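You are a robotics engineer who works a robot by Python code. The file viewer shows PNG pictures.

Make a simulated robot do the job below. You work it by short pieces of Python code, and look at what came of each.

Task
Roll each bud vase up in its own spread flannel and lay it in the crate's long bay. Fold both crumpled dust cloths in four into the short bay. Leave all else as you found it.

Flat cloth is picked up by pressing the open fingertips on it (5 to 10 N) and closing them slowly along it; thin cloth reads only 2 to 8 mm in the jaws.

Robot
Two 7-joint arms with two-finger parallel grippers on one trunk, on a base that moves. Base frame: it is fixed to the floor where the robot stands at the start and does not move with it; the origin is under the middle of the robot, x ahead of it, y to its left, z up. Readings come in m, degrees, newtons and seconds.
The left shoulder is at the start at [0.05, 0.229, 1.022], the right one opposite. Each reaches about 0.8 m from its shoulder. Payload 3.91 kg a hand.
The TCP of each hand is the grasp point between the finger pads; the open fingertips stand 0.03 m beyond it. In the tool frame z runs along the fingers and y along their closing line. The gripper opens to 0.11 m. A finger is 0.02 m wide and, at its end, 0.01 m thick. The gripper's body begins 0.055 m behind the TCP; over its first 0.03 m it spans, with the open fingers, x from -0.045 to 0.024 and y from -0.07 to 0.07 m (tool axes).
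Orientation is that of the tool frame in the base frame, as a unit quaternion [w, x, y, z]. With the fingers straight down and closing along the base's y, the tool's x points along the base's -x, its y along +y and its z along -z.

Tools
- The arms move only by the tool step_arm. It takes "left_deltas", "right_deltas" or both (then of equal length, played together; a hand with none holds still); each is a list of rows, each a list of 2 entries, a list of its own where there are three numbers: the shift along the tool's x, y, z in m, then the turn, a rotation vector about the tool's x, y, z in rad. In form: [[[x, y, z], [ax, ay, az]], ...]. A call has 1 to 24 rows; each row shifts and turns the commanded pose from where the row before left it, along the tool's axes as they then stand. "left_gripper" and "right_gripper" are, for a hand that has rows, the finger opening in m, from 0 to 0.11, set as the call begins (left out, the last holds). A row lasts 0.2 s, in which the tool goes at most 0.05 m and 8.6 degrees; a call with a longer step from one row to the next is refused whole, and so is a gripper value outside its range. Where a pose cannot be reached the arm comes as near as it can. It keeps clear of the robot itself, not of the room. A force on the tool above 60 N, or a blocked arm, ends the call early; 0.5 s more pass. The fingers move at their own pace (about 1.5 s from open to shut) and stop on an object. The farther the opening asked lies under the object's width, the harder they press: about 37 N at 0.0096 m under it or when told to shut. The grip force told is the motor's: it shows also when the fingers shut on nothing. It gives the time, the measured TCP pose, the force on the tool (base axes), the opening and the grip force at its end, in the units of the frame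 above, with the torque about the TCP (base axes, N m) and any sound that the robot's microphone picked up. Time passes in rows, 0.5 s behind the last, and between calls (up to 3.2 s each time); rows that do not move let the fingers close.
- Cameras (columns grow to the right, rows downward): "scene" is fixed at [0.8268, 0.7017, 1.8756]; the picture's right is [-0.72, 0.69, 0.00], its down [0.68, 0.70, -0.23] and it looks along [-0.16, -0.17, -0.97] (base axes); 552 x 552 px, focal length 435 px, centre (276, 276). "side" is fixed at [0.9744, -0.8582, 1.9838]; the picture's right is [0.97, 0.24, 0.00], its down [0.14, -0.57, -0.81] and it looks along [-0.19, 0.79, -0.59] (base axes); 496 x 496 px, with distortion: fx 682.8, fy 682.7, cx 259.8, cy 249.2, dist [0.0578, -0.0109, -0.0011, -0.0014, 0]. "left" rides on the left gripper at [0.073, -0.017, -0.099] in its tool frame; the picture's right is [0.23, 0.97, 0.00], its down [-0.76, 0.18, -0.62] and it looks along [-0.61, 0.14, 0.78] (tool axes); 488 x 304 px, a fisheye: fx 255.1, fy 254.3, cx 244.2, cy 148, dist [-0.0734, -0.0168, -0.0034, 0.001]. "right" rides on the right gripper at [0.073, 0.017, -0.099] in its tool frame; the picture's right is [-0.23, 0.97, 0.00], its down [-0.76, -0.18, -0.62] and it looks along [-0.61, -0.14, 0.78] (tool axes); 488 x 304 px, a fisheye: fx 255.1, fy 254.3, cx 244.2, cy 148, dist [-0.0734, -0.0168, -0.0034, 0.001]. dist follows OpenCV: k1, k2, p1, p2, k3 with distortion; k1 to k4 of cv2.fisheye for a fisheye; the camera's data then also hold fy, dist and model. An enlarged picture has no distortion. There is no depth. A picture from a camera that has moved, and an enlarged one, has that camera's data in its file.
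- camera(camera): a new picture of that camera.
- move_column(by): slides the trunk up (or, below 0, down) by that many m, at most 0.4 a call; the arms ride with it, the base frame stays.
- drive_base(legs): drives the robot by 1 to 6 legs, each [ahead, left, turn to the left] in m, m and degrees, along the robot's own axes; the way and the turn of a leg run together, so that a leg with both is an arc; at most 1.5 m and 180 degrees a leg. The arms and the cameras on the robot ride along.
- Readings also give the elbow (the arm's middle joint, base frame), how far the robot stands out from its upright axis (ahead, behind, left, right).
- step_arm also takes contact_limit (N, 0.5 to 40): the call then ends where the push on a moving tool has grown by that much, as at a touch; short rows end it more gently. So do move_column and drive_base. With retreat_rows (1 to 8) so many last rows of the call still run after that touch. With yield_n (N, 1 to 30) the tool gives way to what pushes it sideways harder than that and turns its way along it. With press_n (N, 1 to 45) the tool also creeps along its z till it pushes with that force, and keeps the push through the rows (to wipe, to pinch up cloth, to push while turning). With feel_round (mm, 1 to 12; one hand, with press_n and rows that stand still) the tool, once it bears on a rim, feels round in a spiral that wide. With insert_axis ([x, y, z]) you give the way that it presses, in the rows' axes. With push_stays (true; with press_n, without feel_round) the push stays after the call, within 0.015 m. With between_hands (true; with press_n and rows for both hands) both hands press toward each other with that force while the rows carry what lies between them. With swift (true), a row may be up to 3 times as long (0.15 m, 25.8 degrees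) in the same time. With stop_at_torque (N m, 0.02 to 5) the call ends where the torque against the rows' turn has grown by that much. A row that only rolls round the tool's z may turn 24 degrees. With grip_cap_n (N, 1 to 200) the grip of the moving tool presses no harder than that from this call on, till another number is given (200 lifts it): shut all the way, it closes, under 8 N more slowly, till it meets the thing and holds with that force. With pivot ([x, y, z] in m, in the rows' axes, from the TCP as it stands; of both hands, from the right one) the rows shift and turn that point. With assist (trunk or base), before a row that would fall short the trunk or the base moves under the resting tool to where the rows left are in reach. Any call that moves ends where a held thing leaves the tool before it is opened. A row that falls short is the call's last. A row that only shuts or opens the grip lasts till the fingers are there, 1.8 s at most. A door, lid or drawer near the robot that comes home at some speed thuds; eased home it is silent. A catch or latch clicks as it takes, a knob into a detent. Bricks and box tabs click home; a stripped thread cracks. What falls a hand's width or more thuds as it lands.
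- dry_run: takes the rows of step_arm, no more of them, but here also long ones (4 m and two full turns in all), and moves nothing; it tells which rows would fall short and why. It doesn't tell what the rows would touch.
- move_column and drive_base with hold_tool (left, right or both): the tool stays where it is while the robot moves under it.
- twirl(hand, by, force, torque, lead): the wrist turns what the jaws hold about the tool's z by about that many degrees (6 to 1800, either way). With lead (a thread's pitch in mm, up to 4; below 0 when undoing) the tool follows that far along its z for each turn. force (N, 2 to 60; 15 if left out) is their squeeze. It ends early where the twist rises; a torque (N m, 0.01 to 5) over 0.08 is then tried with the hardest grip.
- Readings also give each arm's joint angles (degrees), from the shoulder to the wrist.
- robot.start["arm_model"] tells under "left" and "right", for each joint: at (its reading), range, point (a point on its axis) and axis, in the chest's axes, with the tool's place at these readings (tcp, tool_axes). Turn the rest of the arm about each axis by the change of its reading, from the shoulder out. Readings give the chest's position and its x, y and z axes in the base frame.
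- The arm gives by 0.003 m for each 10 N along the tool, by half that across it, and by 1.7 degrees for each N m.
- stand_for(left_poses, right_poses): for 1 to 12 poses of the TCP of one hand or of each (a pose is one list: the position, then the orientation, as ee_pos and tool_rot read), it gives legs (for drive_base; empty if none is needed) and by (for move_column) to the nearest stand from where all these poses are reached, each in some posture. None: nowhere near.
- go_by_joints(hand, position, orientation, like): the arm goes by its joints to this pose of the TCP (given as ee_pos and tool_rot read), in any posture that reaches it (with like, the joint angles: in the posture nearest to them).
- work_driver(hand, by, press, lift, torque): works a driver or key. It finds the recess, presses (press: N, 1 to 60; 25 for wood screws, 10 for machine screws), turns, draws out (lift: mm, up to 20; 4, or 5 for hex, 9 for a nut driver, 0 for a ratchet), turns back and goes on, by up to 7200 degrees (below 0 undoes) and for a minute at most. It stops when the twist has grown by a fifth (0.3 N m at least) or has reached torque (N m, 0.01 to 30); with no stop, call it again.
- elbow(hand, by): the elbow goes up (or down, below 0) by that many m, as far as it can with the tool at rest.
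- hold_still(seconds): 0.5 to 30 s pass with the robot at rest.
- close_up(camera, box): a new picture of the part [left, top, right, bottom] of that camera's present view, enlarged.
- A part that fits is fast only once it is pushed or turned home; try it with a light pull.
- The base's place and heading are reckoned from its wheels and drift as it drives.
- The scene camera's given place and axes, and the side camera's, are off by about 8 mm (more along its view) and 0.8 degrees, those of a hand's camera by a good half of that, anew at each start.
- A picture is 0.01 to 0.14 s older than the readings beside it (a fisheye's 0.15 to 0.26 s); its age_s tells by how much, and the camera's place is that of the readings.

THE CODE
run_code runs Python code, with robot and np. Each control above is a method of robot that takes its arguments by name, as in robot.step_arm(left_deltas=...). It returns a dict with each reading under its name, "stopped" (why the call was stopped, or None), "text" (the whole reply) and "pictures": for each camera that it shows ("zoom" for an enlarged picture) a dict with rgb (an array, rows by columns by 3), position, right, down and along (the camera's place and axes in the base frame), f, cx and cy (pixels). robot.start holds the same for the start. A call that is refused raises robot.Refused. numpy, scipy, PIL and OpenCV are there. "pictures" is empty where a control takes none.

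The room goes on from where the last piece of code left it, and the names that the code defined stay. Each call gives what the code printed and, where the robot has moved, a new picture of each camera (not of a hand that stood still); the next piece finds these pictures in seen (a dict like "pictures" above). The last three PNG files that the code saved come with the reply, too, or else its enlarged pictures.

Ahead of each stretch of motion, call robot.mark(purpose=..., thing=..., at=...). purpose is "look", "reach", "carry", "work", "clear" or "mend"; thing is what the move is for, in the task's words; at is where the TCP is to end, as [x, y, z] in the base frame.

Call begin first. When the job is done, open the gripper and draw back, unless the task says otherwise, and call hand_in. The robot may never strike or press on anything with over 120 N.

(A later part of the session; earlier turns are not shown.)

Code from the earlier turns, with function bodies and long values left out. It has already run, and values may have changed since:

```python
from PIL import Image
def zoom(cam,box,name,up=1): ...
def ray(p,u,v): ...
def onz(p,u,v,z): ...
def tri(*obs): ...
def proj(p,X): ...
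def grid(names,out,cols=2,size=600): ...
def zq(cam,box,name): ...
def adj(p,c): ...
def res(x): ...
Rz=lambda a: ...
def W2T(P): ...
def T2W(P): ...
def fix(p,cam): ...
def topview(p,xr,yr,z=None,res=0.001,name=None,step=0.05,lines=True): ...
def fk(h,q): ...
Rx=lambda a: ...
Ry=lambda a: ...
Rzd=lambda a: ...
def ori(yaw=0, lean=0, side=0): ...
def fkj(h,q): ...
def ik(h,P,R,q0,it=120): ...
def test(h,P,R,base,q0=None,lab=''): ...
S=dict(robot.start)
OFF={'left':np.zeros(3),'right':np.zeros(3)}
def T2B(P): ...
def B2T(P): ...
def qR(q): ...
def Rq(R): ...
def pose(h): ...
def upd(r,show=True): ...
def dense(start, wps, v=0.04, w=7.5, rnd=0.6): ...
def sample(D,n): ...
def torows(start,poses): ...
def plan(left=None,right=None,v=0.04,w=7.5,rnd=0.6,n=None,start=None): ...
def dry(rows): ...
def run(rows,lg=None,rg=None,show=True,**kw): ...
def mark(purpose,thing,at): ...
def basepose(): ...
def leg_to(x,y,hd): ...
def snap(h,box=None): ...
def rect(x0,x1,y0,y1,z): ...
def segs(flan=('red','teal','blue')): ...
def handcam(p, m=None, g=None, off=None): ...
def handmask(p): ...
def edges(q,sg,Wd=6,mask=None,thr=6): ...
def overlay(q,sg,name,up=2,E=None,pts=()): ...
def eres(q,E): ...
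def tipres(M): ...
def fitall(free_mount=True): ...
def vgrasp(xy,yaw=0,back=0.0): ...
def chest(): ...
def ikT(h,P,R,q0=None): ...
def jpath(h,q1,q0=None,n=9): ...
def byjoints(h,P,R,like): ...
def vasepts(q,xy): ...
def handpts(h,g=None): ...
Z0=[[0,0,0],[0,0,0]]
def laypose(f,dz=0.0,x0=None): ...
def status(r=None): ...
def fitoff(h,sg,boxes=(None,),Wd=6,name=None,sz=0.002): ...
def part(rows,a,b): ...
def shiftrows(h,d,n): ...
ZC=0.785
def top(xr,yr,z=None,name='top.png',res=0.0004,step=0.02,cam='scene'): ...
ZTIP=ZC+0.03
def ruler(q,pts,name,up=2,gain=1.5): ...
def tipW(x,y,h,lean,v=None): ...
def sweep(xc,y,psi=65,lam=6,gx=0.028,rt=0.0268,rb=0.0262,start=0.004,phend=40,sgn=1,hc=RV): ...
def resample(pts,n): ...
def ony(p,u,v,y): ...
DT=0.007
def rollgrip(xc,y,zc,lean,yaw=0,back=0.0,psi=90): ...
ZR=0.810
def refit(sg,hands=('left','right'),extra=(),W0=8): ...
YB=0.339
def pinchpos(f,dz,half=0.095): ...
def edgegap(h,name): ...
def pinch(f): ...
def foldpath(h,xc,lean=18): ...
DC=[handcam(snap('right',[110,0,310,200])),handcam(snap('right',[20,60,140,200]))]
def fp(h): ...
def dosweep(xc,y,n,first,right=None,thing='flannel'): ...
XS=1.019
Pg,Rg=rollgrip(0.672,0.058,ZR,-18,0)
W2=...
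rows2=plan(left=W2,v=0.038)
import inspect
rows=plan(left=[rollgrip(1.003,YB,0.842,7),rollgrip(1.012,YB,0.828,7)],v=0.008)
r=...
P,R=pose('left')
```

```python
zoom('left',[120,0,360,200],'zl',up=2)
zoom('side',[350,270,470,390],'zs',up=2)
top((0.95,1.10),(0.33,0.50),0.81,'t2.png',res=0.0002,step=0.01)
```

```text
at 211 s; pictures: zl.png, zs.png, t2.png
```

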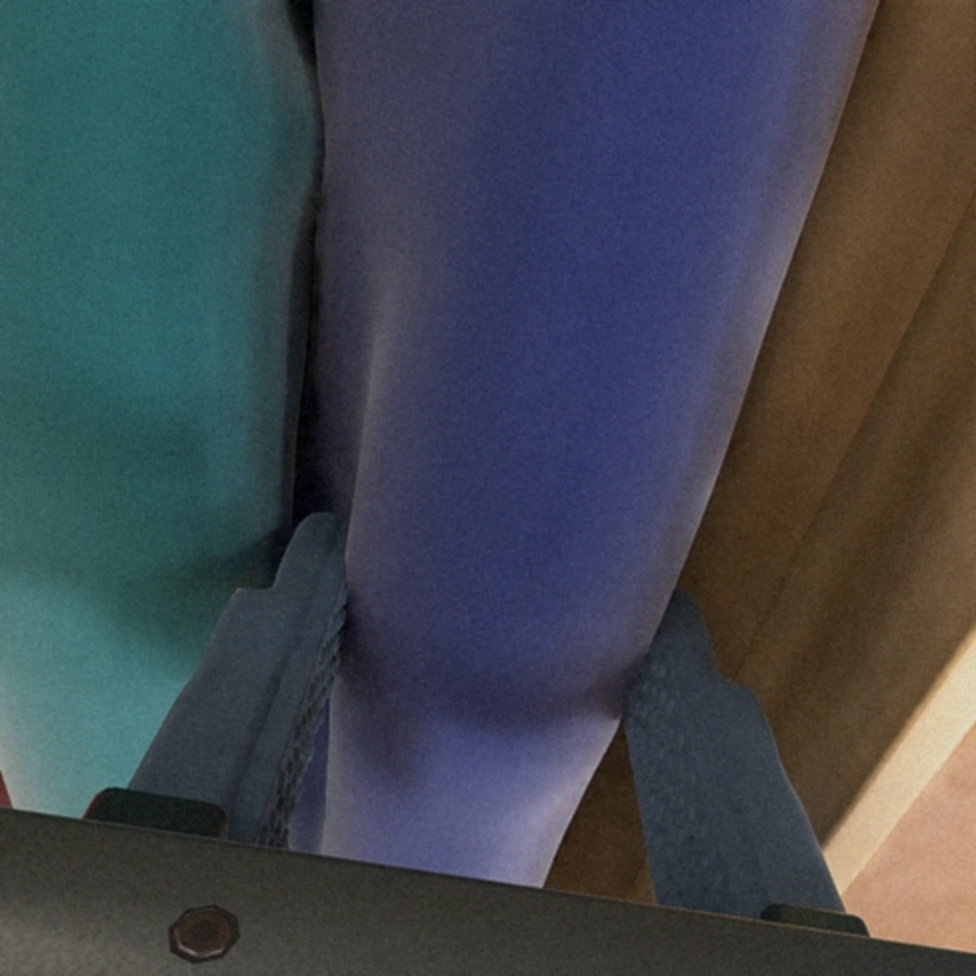

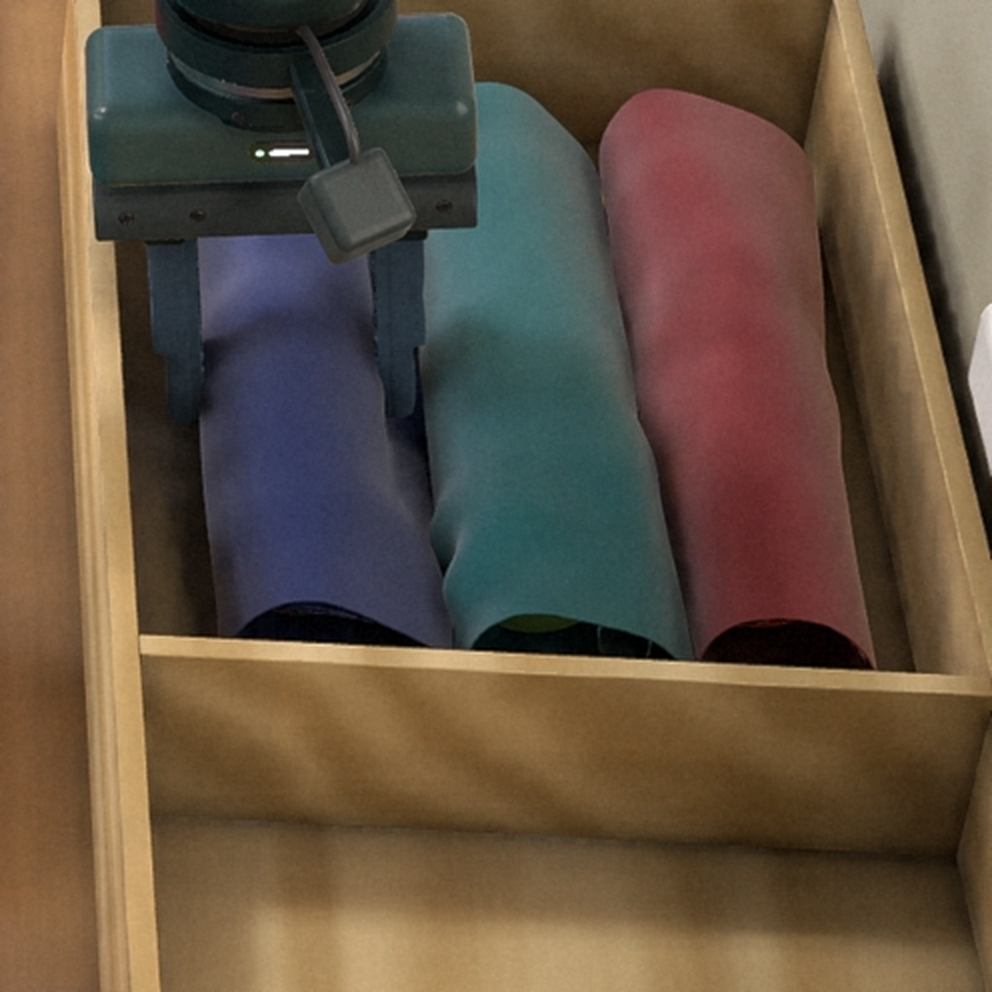

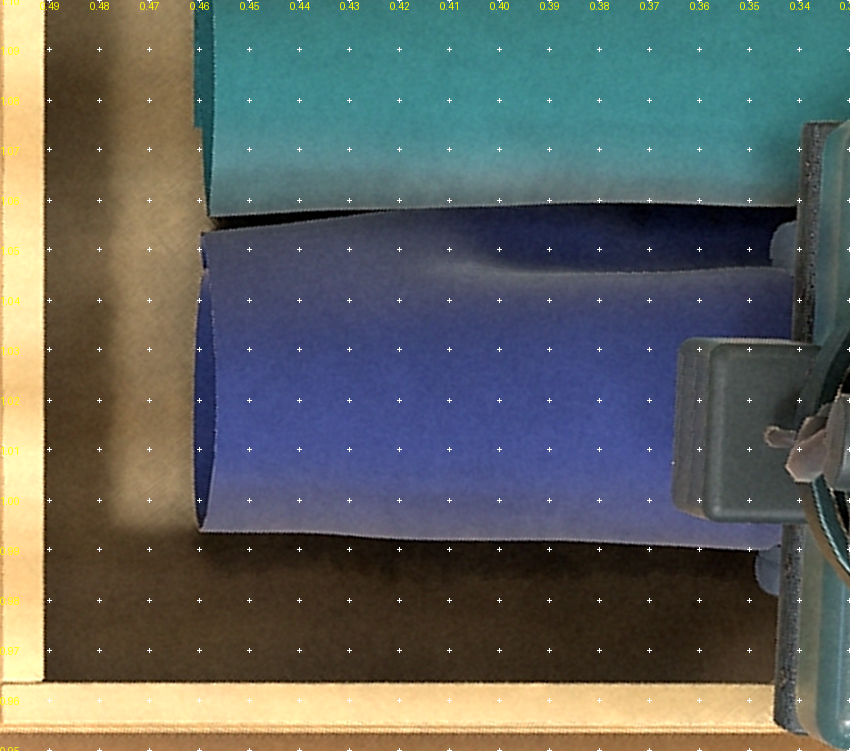

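```python
P,R=pose('left')
mark('clear','blue flannel roll with its bud vase',P-0.10*R[:,2])
rows={'left':shiftrows('left',np.array([-0.001,0,0]),3)} if False else None
print(Z0)
```

```text
[[0, 0, 0], [0, 0, 0]]
at 211 s; pictures: none, as the robot has not moved
```

```python
P,R=pose('left')
rows={'left':shiftrows('left',[-0.001,0,0],3)}
st={'left':(P+[-0.001,0,0],R)}
r2=plan(left=[(P+[-0.001,0,0]-0.04*R[:,2],R,0.012),(P-0.10*R[:,2],R,0.03)],v=0.012,start=st)
rows['left']=rows['left']+r2['left']
run(rows,lg=0.061)
top((0.92,1.24),(0.14,0.54),0.83,'t_crate.png')
zoom('side',[350,270,470,390],'zs',up=2)
```

```text
t=214.3 stopped=None
  l [0.9979 0.3386 0.9394] z [ 0.12  0.   -0.99] x [-0.   -1.   -0.01] gap 0.0611 grip 0 F [ 0.1  0.3 -0.3] q [ 87  44 -88  54  87 -82 100] elb [0.68 0.37 1.14]
  r [ 0.7996 -0.2502  0.9495] z [ 0.  0. -1.] x [ 0. -1. -0.] gap 0.0163 grip 0 F [1.7 0.7 0. ] q [ 82  49 -81 115  86 -94 -26] elb [ 0.65 -0.51  1.12]
at 214 s; pictures: scene, left, side, t_crate.png, zs.png
```

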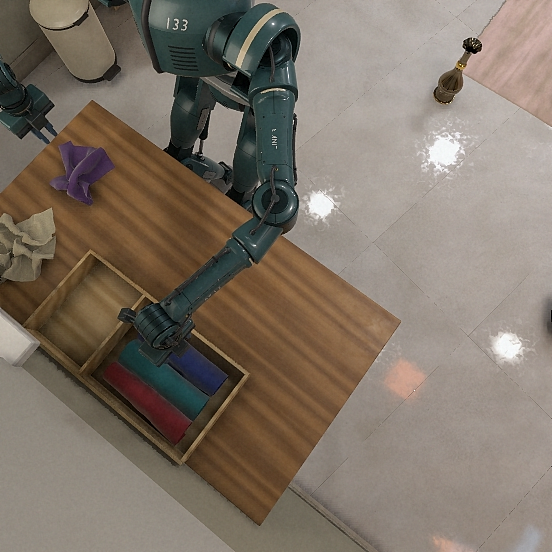

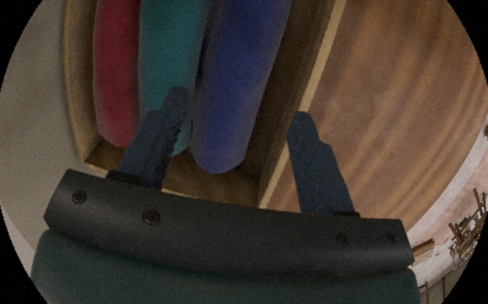

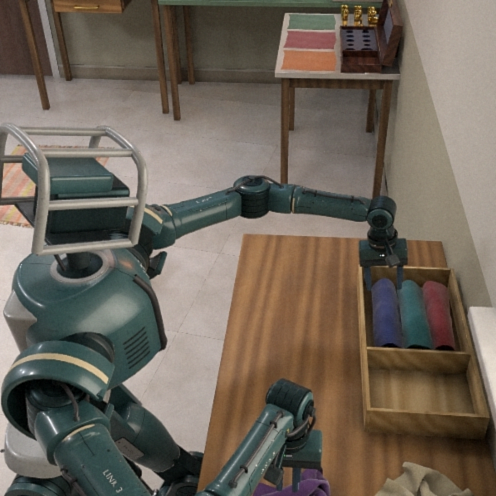

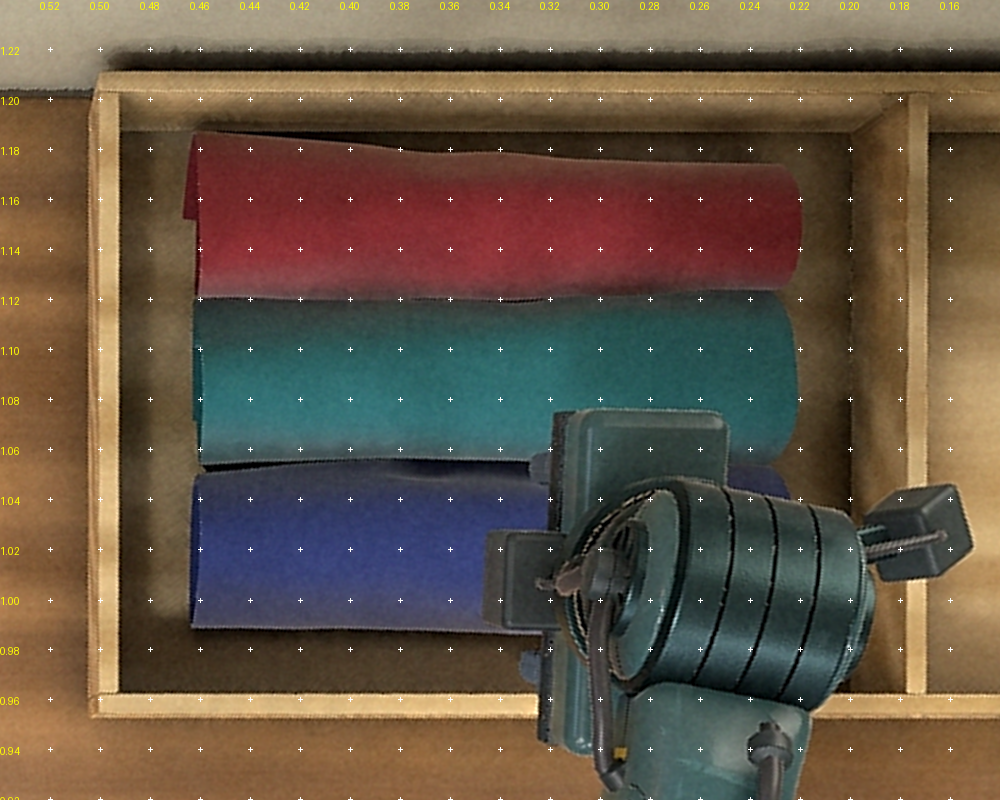

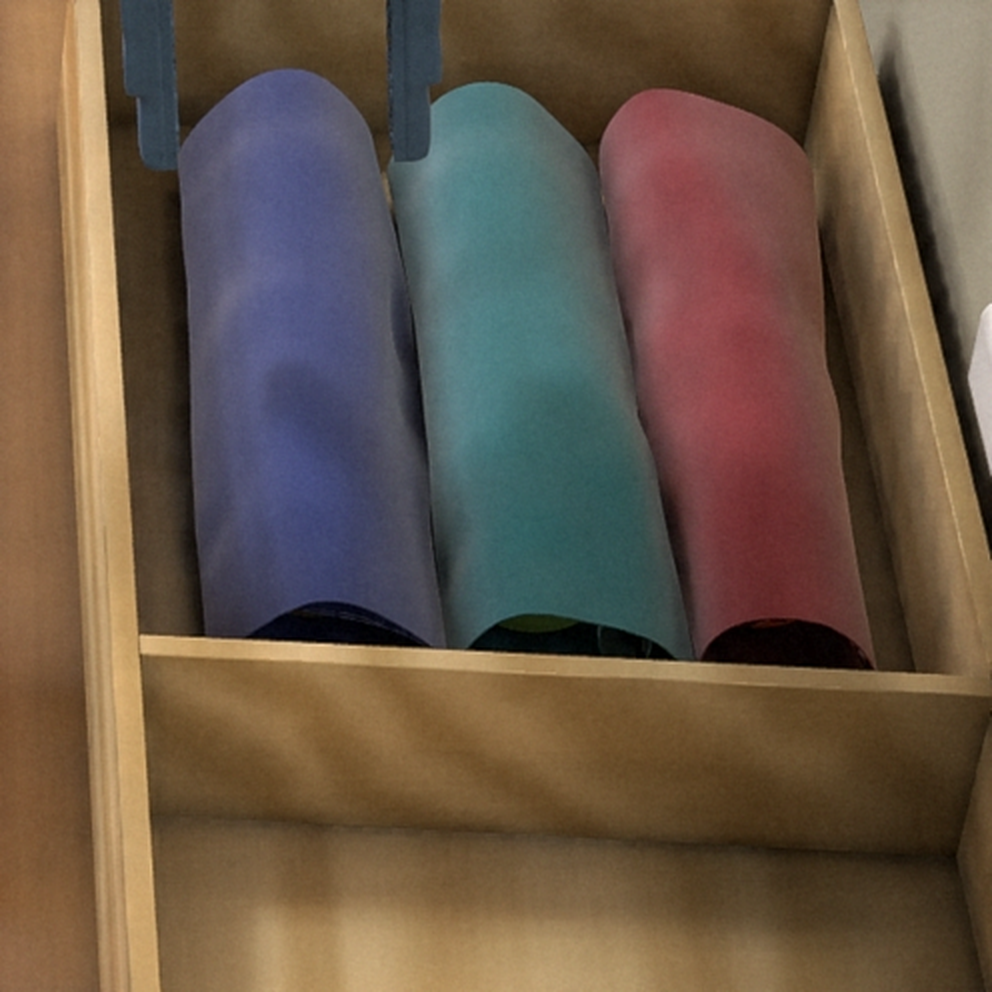

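```python
pu=fix(robot.close_up(camera='scene',box=[36,128,128,220])['pictures']['zoom'],'scene')
Image.fromarray(np.clip(pu['rgb']*1.7,0,255).astype(np.uint8)).resize((1000,1000),Image.LANCZOS).save('pu_scene.png')
pr=snap('right');Image.fromarray(pr['rgb']).resize((976,608),Image.LANCZOS).save('pr.png')
Image.fromarray(np.clip(DC[0]['rgb']*1.5,0,255).astype(np.uint8)).resize((1000,int(1000*DC[0]['rgb'].shape[0]/DC[0]['rgb'].shape[1])),Image.LANCZOS).save('dc0.png')
print(pu['rgb'].shape,DC[0]['rgb'].shape)
```

```text
(552, 552, 3) (488, 488, 3)
at 214 s; pictures: pu_scene.png, pr.png, dc0.png
```

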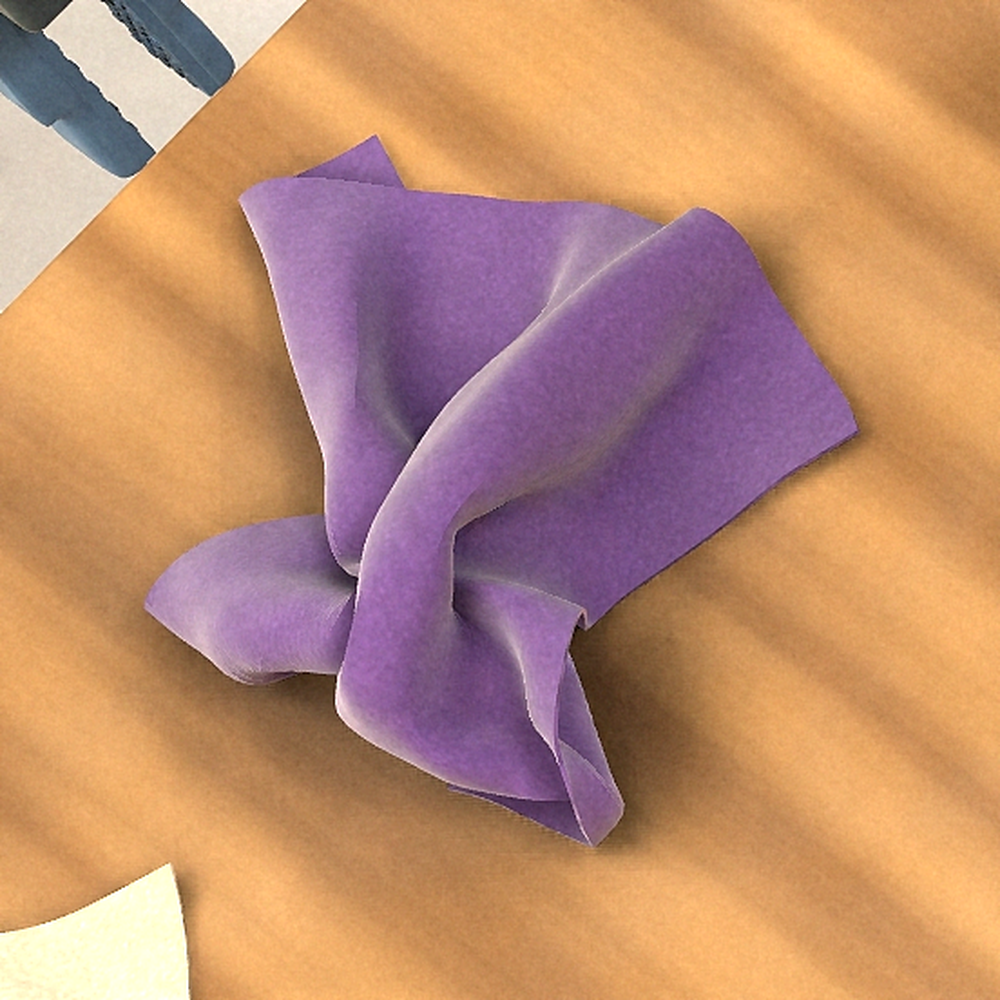

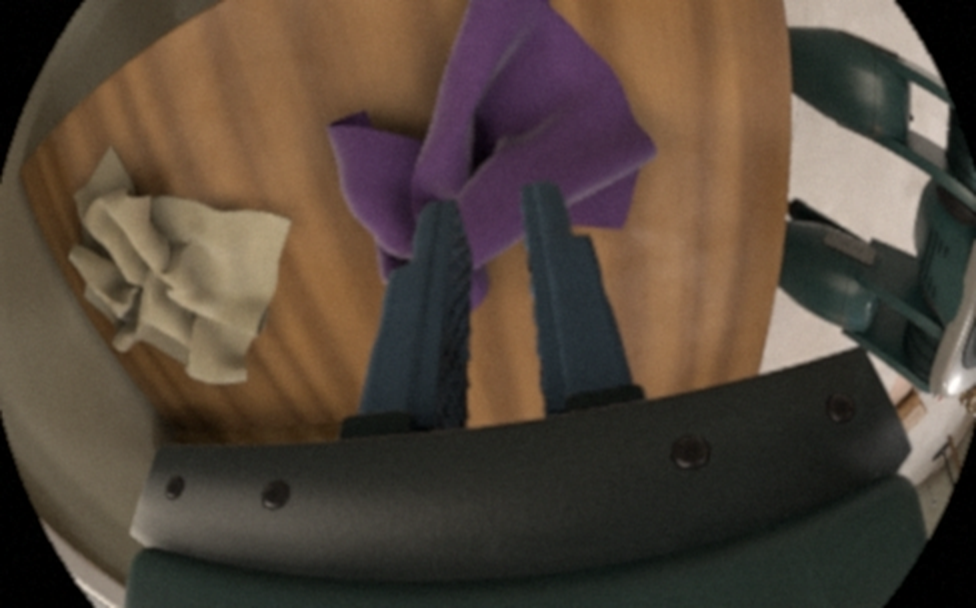

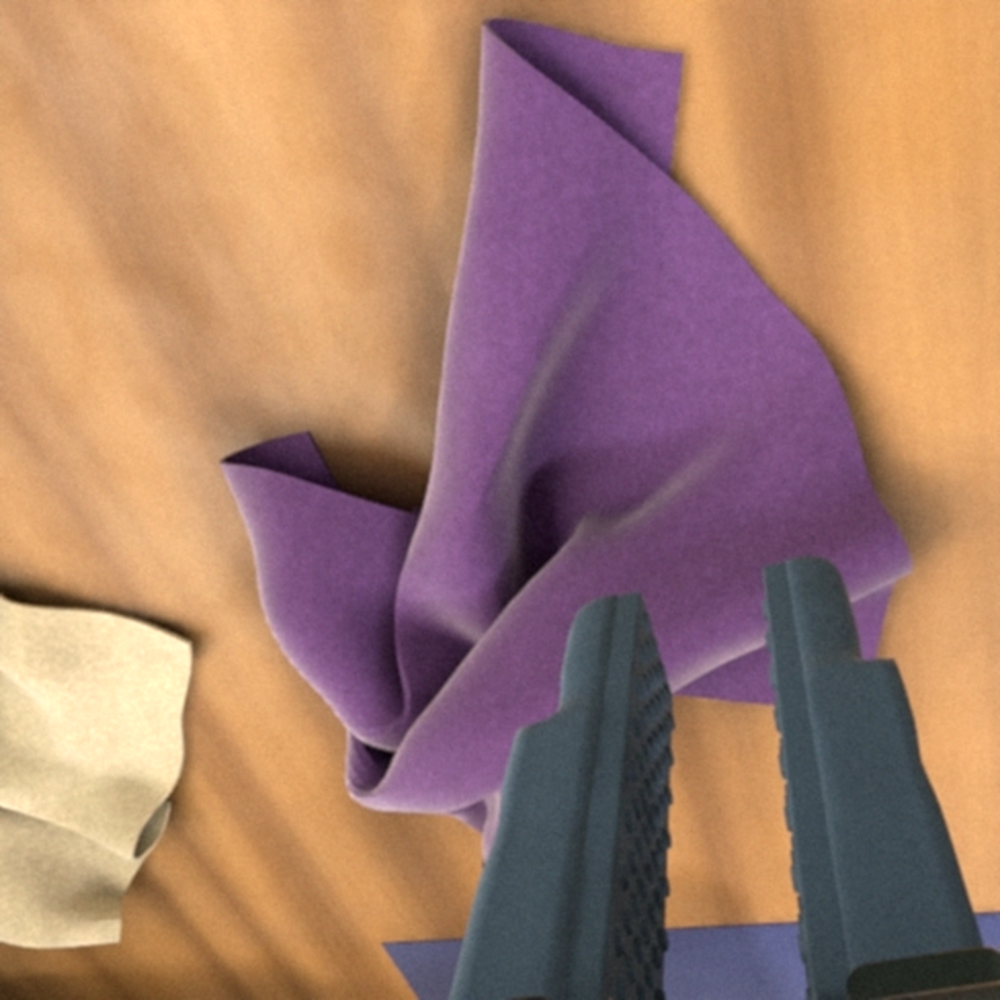

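```python
pu2=dict(pu);pu2['rgb']=np.clip(pu['rgb']*1.6,0,255).astype(np.uint8)
topview(pu2,(0.66,0.94),(-0.36,-0.08),ZC,0.0003,'a.png',0.02)
d0=dict(DC[0]);d0['rgb']=np.clip(d0['rgb']*1.5,0,255).astype(np.uint8)
topview(d0,(0.66,0.94),(-0.36,-0.08),ZC,0.0003,'b.png',0.02)
pz=handcam(snap('right',[150,0,350,200]));pz['rgb']=np.clip(pz['rgb']*1.5,0,255).astype(np.uint8)
Image.fromarray(pz['rgb']).resize((976,976),Image.LANCZOS).save('c.png')
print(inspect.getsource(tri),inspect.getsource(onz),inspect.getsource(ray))
```

```text
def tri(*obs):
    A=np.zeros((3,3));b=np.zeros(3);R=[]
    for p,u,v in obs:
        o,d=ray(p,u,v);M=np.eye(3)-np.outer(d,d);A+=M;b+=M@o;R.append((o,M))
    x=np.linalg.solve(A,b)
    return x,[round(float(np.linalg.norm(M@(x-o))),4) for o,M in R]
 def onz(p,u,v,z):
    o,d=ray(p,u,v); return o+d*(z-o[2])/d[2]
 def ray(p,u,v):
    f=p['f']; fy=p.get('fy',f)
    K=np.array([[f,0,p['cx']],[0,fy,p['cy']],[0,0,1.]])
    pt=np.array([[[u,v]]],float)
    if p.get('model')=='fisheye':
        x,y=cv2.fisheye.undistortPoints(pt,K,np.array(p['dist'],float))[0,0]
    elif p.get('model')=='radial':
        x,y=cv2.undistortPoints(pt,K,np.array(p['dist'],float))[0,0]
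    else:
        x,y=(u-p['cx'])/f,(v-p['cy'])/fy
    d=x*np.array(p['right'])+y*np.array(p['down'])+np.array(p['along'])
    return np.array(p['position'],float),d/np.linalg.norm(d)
at 214 s; pictures: a.png, b.png, c.png
```

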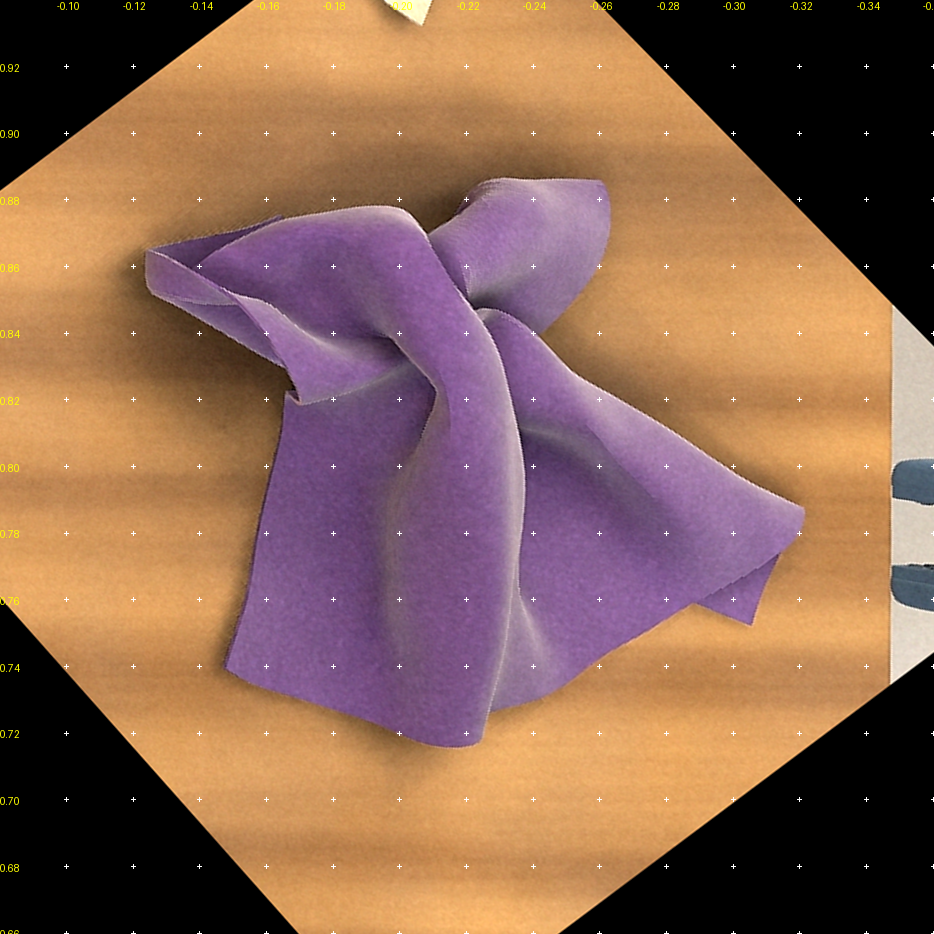

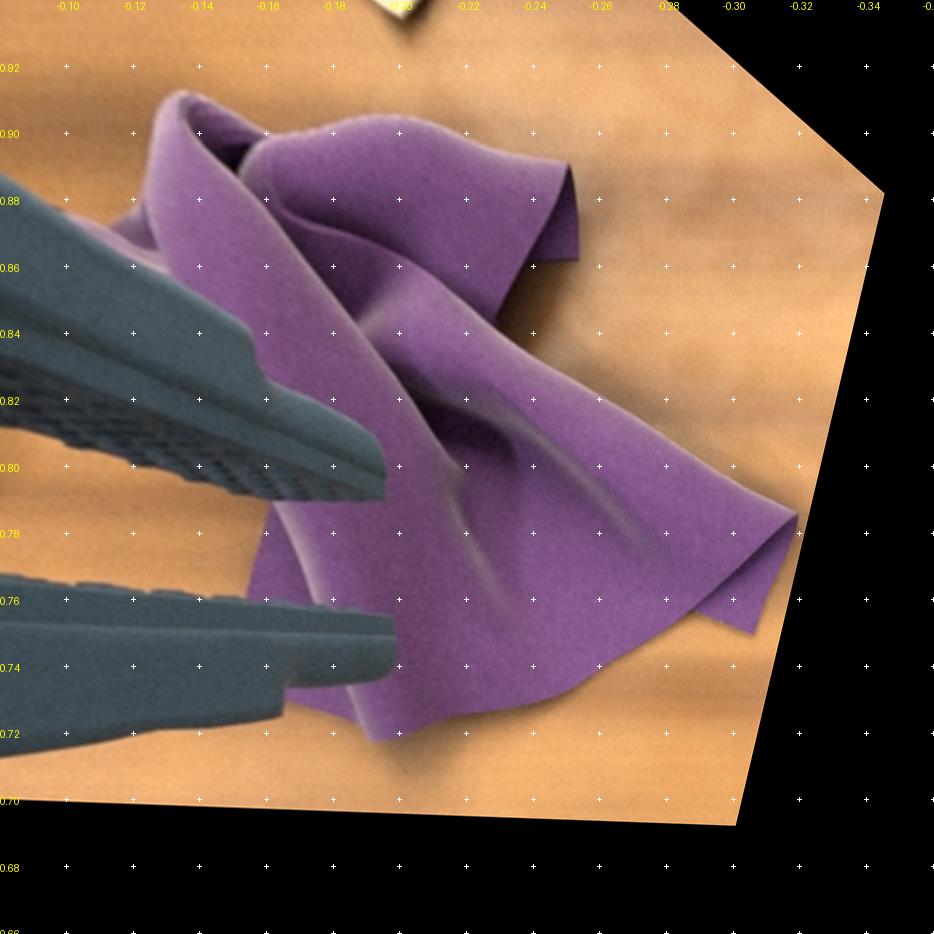

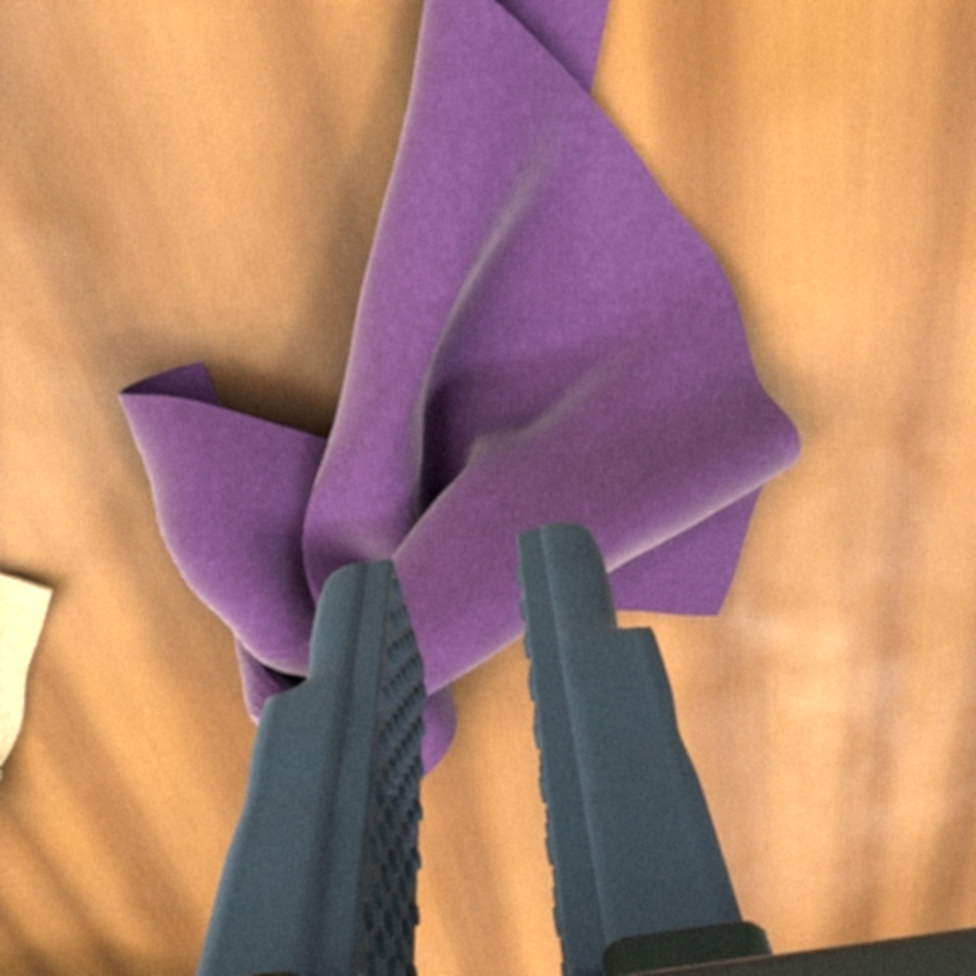

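```python
k=552/1000
print(W2T(onz(pu,857*k,431*k,ZC)),W2T(onz(pz,360,306.5,ZC)))
X,e=tri((pu,857*k,431*k),(pz,360,306.5));print(W2T(X),e)
X,e=tri((pu,376*k,134*k),(DC[0],683*.488,53*.488));print('B',W2T(X),e)
print([j['range'] for j in robot.start['arm_model']['left']['joints']] if 'joints' in robot.start['arm_model']['left'] else robot.start['arm_model']['left'])
print(OFF,basepose())
```

```text
[ 0.7399 -0.1476  0.785 ] [ 0.7406 -0.1491  0.785 ]
[ 0.7401 -0.1483  0.7838] [0.0003, 0.0003]
B [ 0.751  -0.3064  0.7829] [0.0011, 0.0011]
{'at': [7.62, 118.25, 17.49, 102.43, 123.82, -106.34, 19.86], 'range': [[-66.0, 170.0], [-23.0, 147.0], [-147.0, 147.0], [2.0, 144.0], [-164.0, 164.0], [-115.0, 115.0], [-172.0, 172.0]], 'point': [[0.05, 0.1646, 0.0], [0.05, 0.229, 0.0], [0.0442, 0.3109, 0.0436], [0.0487, 0.4992, 0.1532], [0.1381, 0.4843, 0.1908], [0.3222, 0.4173, 0.2477], [0.3222, 0.4178, 0.1927]], 'axis': [[0.0, -1.0, 0.0], [0.9912, 0.0, 0.1326], [0.0628, -0.8809, -0.4691], [0.4093, 0.4514, -0.7929], [-0.9024, 0.3284, -0.2788], [-0.3396, -0.9405, -0.0088], [-0.0005, -0.0091, 1.0]], 'slides': [False, False, False, False, False, False, False], 'tcp': [0.3223, 0.419, 0.0577], 'tool_axes': [[-1.0, -0.0001, -0.0005], [-0.0001, 1.0, 0.0091], [0.0005, 0.0091, -1.0]]}
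{'left': array([-0.001, -0.004, -0.001]), 'right': array([ 0.003, -0.005, -0.003])} (np.float64(0.38589330701781094), np.float64(-0.05477178497648555), np.float64(-0.36971982049575125))
at 214 s; pictures: none, as the robot has not moved
```

```python
c,Rc=chest();print(c)
B0=(0.386,-0.055,1.146,-0.4)
qr=S['right_joint angles'];ql=S['left_joint angles']
q=test('right',[0.7555,-0.1737,0.815],ori(31),B0,qr,'pinchA')
for yaw in (0,45,90,135,180):
  for ln in (0,30):
    test('right',[0.80,-0.08,1.13],ori(yaw,ln),B0,q,'hang %d %d'%(yaw,ln))
for sd in (45,60,75,90):
    q2=test('left',[0.80,0.0,0.88],ori(90,0,sd),B0,ql,'side %d'%sd)
for sd in (60,75):
  for yw in (20,40,60):
    q2=test('left',[0.80,0.0,0.88],Rzd(yw)@ori(90,0,sd),B0,ql,'side %d yaw %d'%(sd,yw))
for x in (0.72,0.80,0.88):
  for z in (0.82,1.06):
    test('left',[x,0.11,z],ori(90,0),B0,ql,'L %.2f %.2f'%(x,z));test('right',[x,-0.11,z],ori(90,0),B0,qr,'R')
```

```text
[ 0.3881 -0.0547  1.147 ]
pinchA                 r err 0.000 margin  30 q [ 70.  37. -95. 114.  69. -81.  47.] elbow [ 0.68 -0.46  1.06]
hang 0 0               r err 0.000 margin  20 q [118.  18. -93.  92. 117. -95.  74.] elbow [ 0.7  -0.36  1.29]
hang 0 30              r err 0.000 margin  29 q [123.  21. -94. 113.  91. -86.  91.] elbow [ 0.68 -0.38  1.31]
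hang 45 0              r err 0.000 margin  20 q [118.  18. -93.  92. 116. -95.  29.] elbow [ 0.7  -0.36  1.28]
hang 45 30             r err 0.000 margin  29 q [123.  21. -94. 113.  91. -86.  46.] elbow [ 0.68 -0.38  1.31]
hang 90 0              r err 0.000 margin  20 q [118.  18. -93.  92. 116. -95. -16.] elbow [ 0.7  -0.36  1.28]
hang 90 30             r err 0.000 margin  29 q [123.  21. -94. 113.  91. -86.   1.] elbow [ 0.68 -0.38  1.31]
hang 135 0             r err 0.000 margin  20 q [118.  18. -92.  92. 116. -95. -61.] elbow [ 0.7  -0.36  1.28]
hang 135 30            r err 0.000 margin  29 q [123.  21. -94. 113.  91. -86. -44.] elbow [ 0.68 -0.38  1.31]
hang 180 0             r err 0.000 margin  19 q [ 117.   18.  -91.   92.  116.  -96. -105.] elbow [ 0.7  -0.36  1.28]
hang 180 30            r err 0.000 margin  29 q [123.  21. -94. 113.  91. -86. -89.] elbow [ 0.68 -0.38  1.31]
side 45                l err 0.000 margin  32 q [ 49.  44. -64. 109.  89. -58. 140.] elbow [0.62 0.38 1.  ]
side 60                l err 0.000 margin  38 q [ 37.  44. -54. 106. 102. -52. 123.] elbow [0.59 0.38 0.97]
side 75                l err 0.000 margin  44 q [ 18.  32. -29. 100. 104. -63. 109.] elbow [0.54 0.33 0.9 ]
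side 90                l err 0.000 margin  43 q [ 11.  20. -17.  93. 110. -72.  97.] elbow [0.51 0.27 0.86]
side 60 yaw 20         l err 0.000 margin  27 q [  6.  15. -13. 117.  60. -75. 137.] elbow [0.49 0.25 0.85]
side 60 yaw 40         l err 0.000 margin  18 q [ -5.  -3.  -8. 126.  34. -74. 142.] elbow [0.43 0.15 0.84]
side 60 yaw 60         l err 0.000 margin   9 q [-14. -14. -13. 130.   9. -64. 151.] elbow [0.38 0.09 0.85]
side 75 yaw 20         l err 0.000 margin  31 q [ 25.  50. -54. 113. 104. -21. 122.] elbow [0.54 0.4  0.96]
side 75 yaw 40         l err 0.000 margin  21 q [-11.   2.  -8. 123.  52. -55. 131.] elbow [0.4  0.18 0.84]
side 75 yaw 60         l err 0.000 margin  12 q [-20. -11. -11. 127.  26. -43. 140.] elbow [0.35 0.11 0.85]
L 0.72 0.82            l err 0.000 margin  14 q [ 40.  45. -62. 124.  56. -99. 158.] elbow [0.59 0.38 0.98]
R                      r err 0.000 margin  29 q [ 73.  26. -99. 115.  69. -82.   1.] elbow [ 0.71 -0.41  1.06]
L 0.72 1.06            l err 0.000 margin   8 q [ 125.   49. -107.  127.  114.  -85.  164.] elbow [0.62 0.39 1.27]
R                      r err 0.000 margin  26 q [113.  27. -93. 118. 112. -88.  -1.] elbow [ 0.7  -0.41  1.26]
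L 0.80 0.82            l err 0.000 margin  20 q [ 55.  42. -72. 108.  64. -91. 152.] elbow [0.64 0.37 1.01]
R                      r err 0.000 margin  34 q [ 74.  24. -95.  99.  73. -81. -13.] elbow [ 0.71 -0.39  1.06]
L 0.80 1.06            l err 0.000 margin  18 q [ 118.   44. -104.  110.  110.  -88.  154.] elbow [0.65 0.37 1.25]
R                      r err 0.000 margin  25 q [110.  24. -95. 101. 109. -90. -14.] elbow [ 0.71 -0.4   1.24]
L 0.88 0.82            l err 0.000 margin  29 q [ 65.  35. -79.  88.  70. -86. 142.] elbow [0.68 0.33 1.04]
R                      r err 0.000 margin  34 q [ 74.  18. -91.  79.  76. -81. -28.] elbow [ 0.72 -0.36  1.06]
L 0.88 1.06            l err 0.000 margin  24 q [ 111.   36. -102.   90.  107.  -91.  143.] elbow [0.68 0.34 1.24]
R                      r err 0.000 margin  23 q [107.  18. -95.  81. 106. -92. -28.] elbow [ 0.72 -0.37  1.23]
at 214 s; pictures: none, as the robot has not moved
```

```python
A=np.array([0.740,-0.1483]);ang=np.radians(-59);bd=np.array([np.cos(ang),np.sin(ang)])
c0=A+0.030*bd
RA=ori(31)
mark('reach','corner of the purple dust cloth',[c0[0],c0[1],ZTIP])
rows=plan(right=[(np.r_[c0+[0.003,-0.004],0.875],ori(36)),(np.r_[c0,ZTIP+0.007],RA,0.02)],v=0.035)
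dry(rows)
run(rows,rg=0.034)
ph=handcam(snap('right',[150,30,350,230]));ph['rgb']=np.clip(ph['rgb']*1.5,0,255).astype(np.uint8)
Image.fromarray(ph['rgb']).resize((976,976),Image.LANCZOS).save('c.png')
topview(ph,(0.70,0.82),(-0.23,-0.11),ZC,0.00015,'b.png',0.01)
top((0.68,0.86),(-0.26,-0.08),ZC,'a.png',res=0.00025,step=0.02)
```

```text
rows 12
every row is in reach
t=217.2 stopped=None
  l [0.9978 0.3385 0.939 ] z [ 0.12  0.   -0.99] x [-0.01 -1.   -0.  ] gap 0.0611 grip 0 F [-0.1 -0.2 -0.1] q [ 87  44 -88  54  87 -82 100] elb [0.68 0.37 1.13]
  r [ 0.7558 -0.1741  0.8218] z [-0.  0. -1.] x [-0.86 -0.51 -0.  ] gap 0.0342 grip 0 F [0.9 0.3 0.1] q [ 66  37 -89 115  67 -86  47] elb [ 0.67 -0.46  1.04]
at 217 s; pictures: scene, right, side, c.png, b.png, a.png
```

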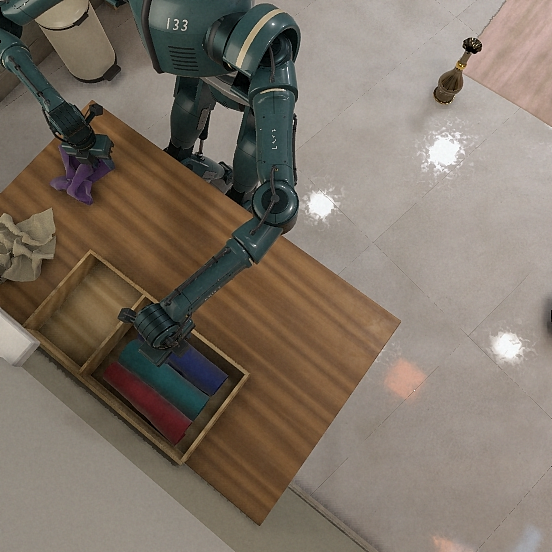

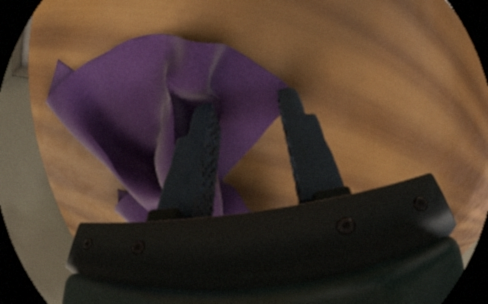

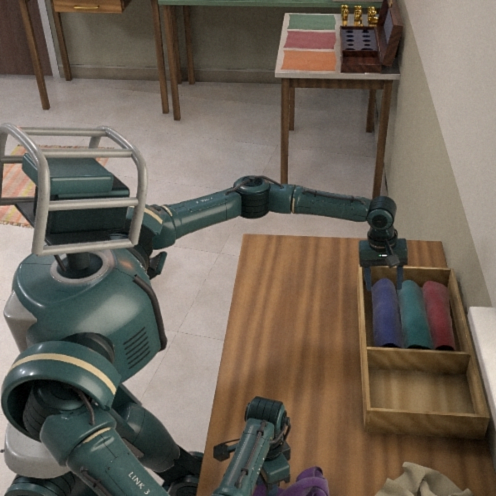

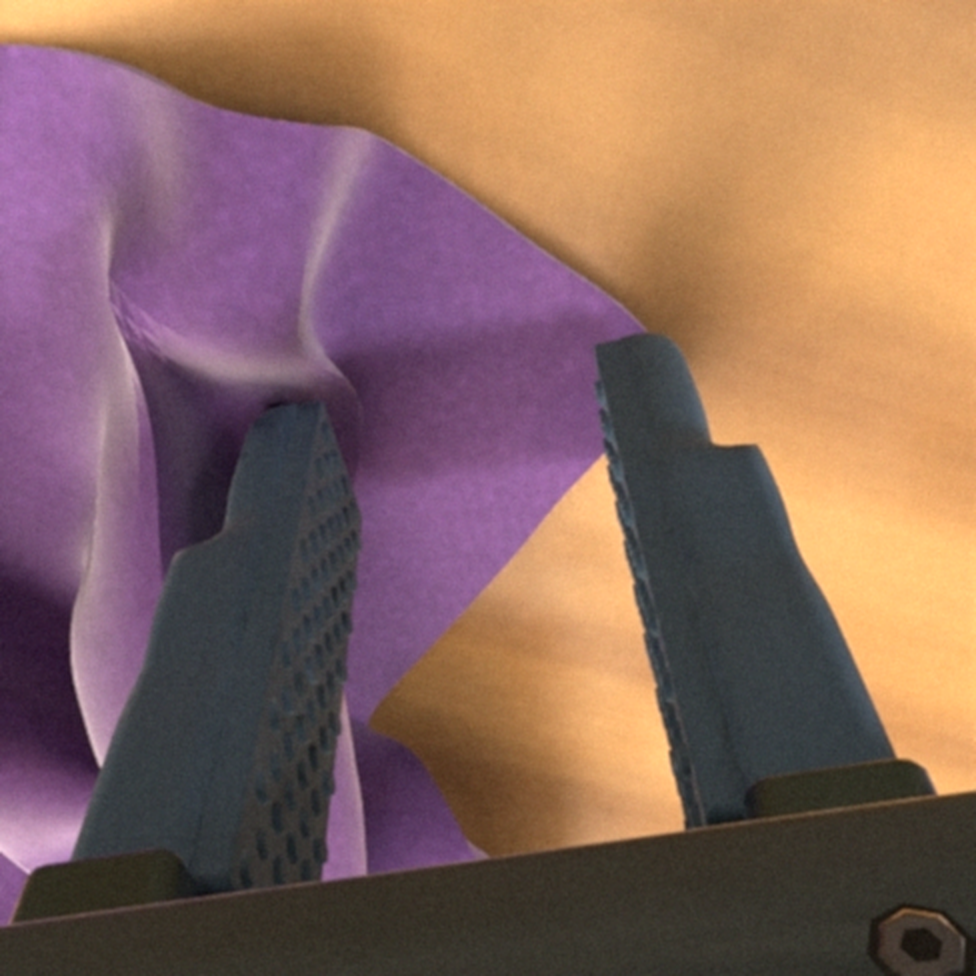

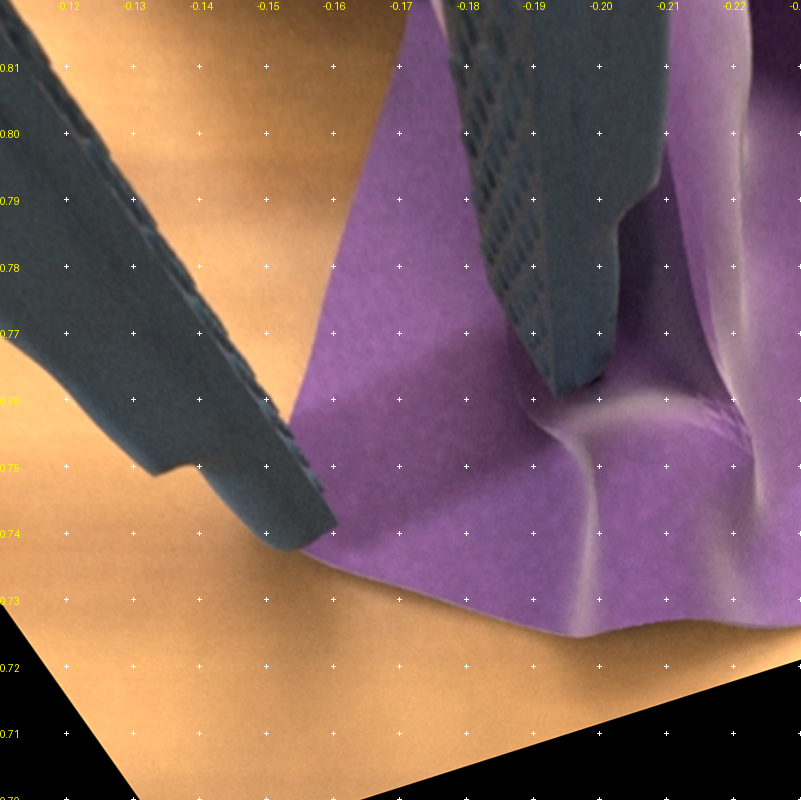

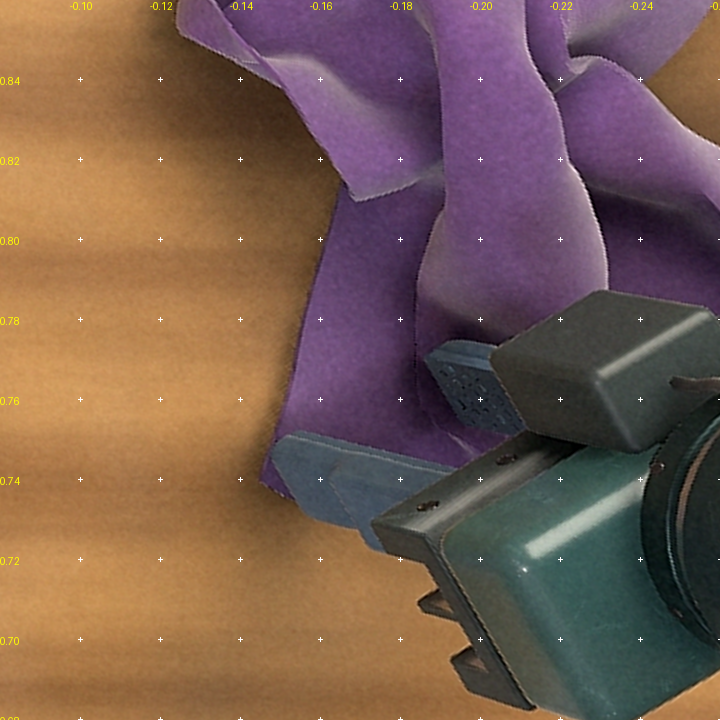

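```python
mark('reach','corner of the purple dust cloth',[c0[0],c0[1],ZTIP])
rows={'right':shiftrows('right',np.r_[-0.002*bd,-0.005],2)+[Z0]*3}
run(rows,rg=0.029,press_n=7)
ph=handcam(snap('right',[150,30,350,230]));ph['rgb']=np.clip(ph['rgb']*1.5,0,255).astype(np.uint8)
Image.fromarray(ph['rgb']).resize((976,976),Image.LANCZOS).save('b.png')
run({'right':[Z0]*6},rg=0.0,press_n=7,grip_cap_n=25)
ph=handcam(snap('right',[150,30,350,230]));ph['rgb']=np.clip(ph['rgb']*1.5,0,255).astype(np.uint8)
Image.fromarray(ph['rgb']).resize((976,976),Image.LANCZOS).save('c.png')
top((0.68,0.86),(-0.26,-0.08),ZC,'a.png',res=0.00025,step=0.02)
```

```text
t=218.3 stopped=None
  l [0.997  0.3386 0.9393] z [ 0.12  0.   -0.99] x [-0.   -1.   -0.01] gap 0.0611 grip 0 F [ 0.   0.1 -0.2] q [ 87  44 -88  54  87 -82 100] elb [0.68 0.37 1.13]
  r [ 0.7546 -0.1722  0.8149] z [ 0.  0. -1.] x [-0.86 -0.51 -0.  ] gap 0.0294 grip 0 F [-0.2 -1.   7.6] q [ 65  37 -89 114  66 -86  47] elb [ 0.67 -0.46  1.04]
t=220.7 stopped=None
  l [0.9972 0.3386 0.9394] z [ 0.12  0.   -0.99] x [-0.01 -1.   -0.  ] gap 0.0611 grip 0 F [-0.  -0.2  0.2] q [ 87  44 -88  54  87 -82 100] elb [0.68 0.37 1.13]
  r [ 0.7545 -0.1718  0.8153] z [ 0.  0. -1.] x [-0.86 -0.51 -0.  ] gap 0.0022 grip 23 F [ 1.7 -0.5  6.8] q [ 65  37 -89 115  66 -86  47] elb [ 0.67 -0.46  1.04]
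at 221 s; pictures: scene, right, side, b.png, c.png, a.png
```

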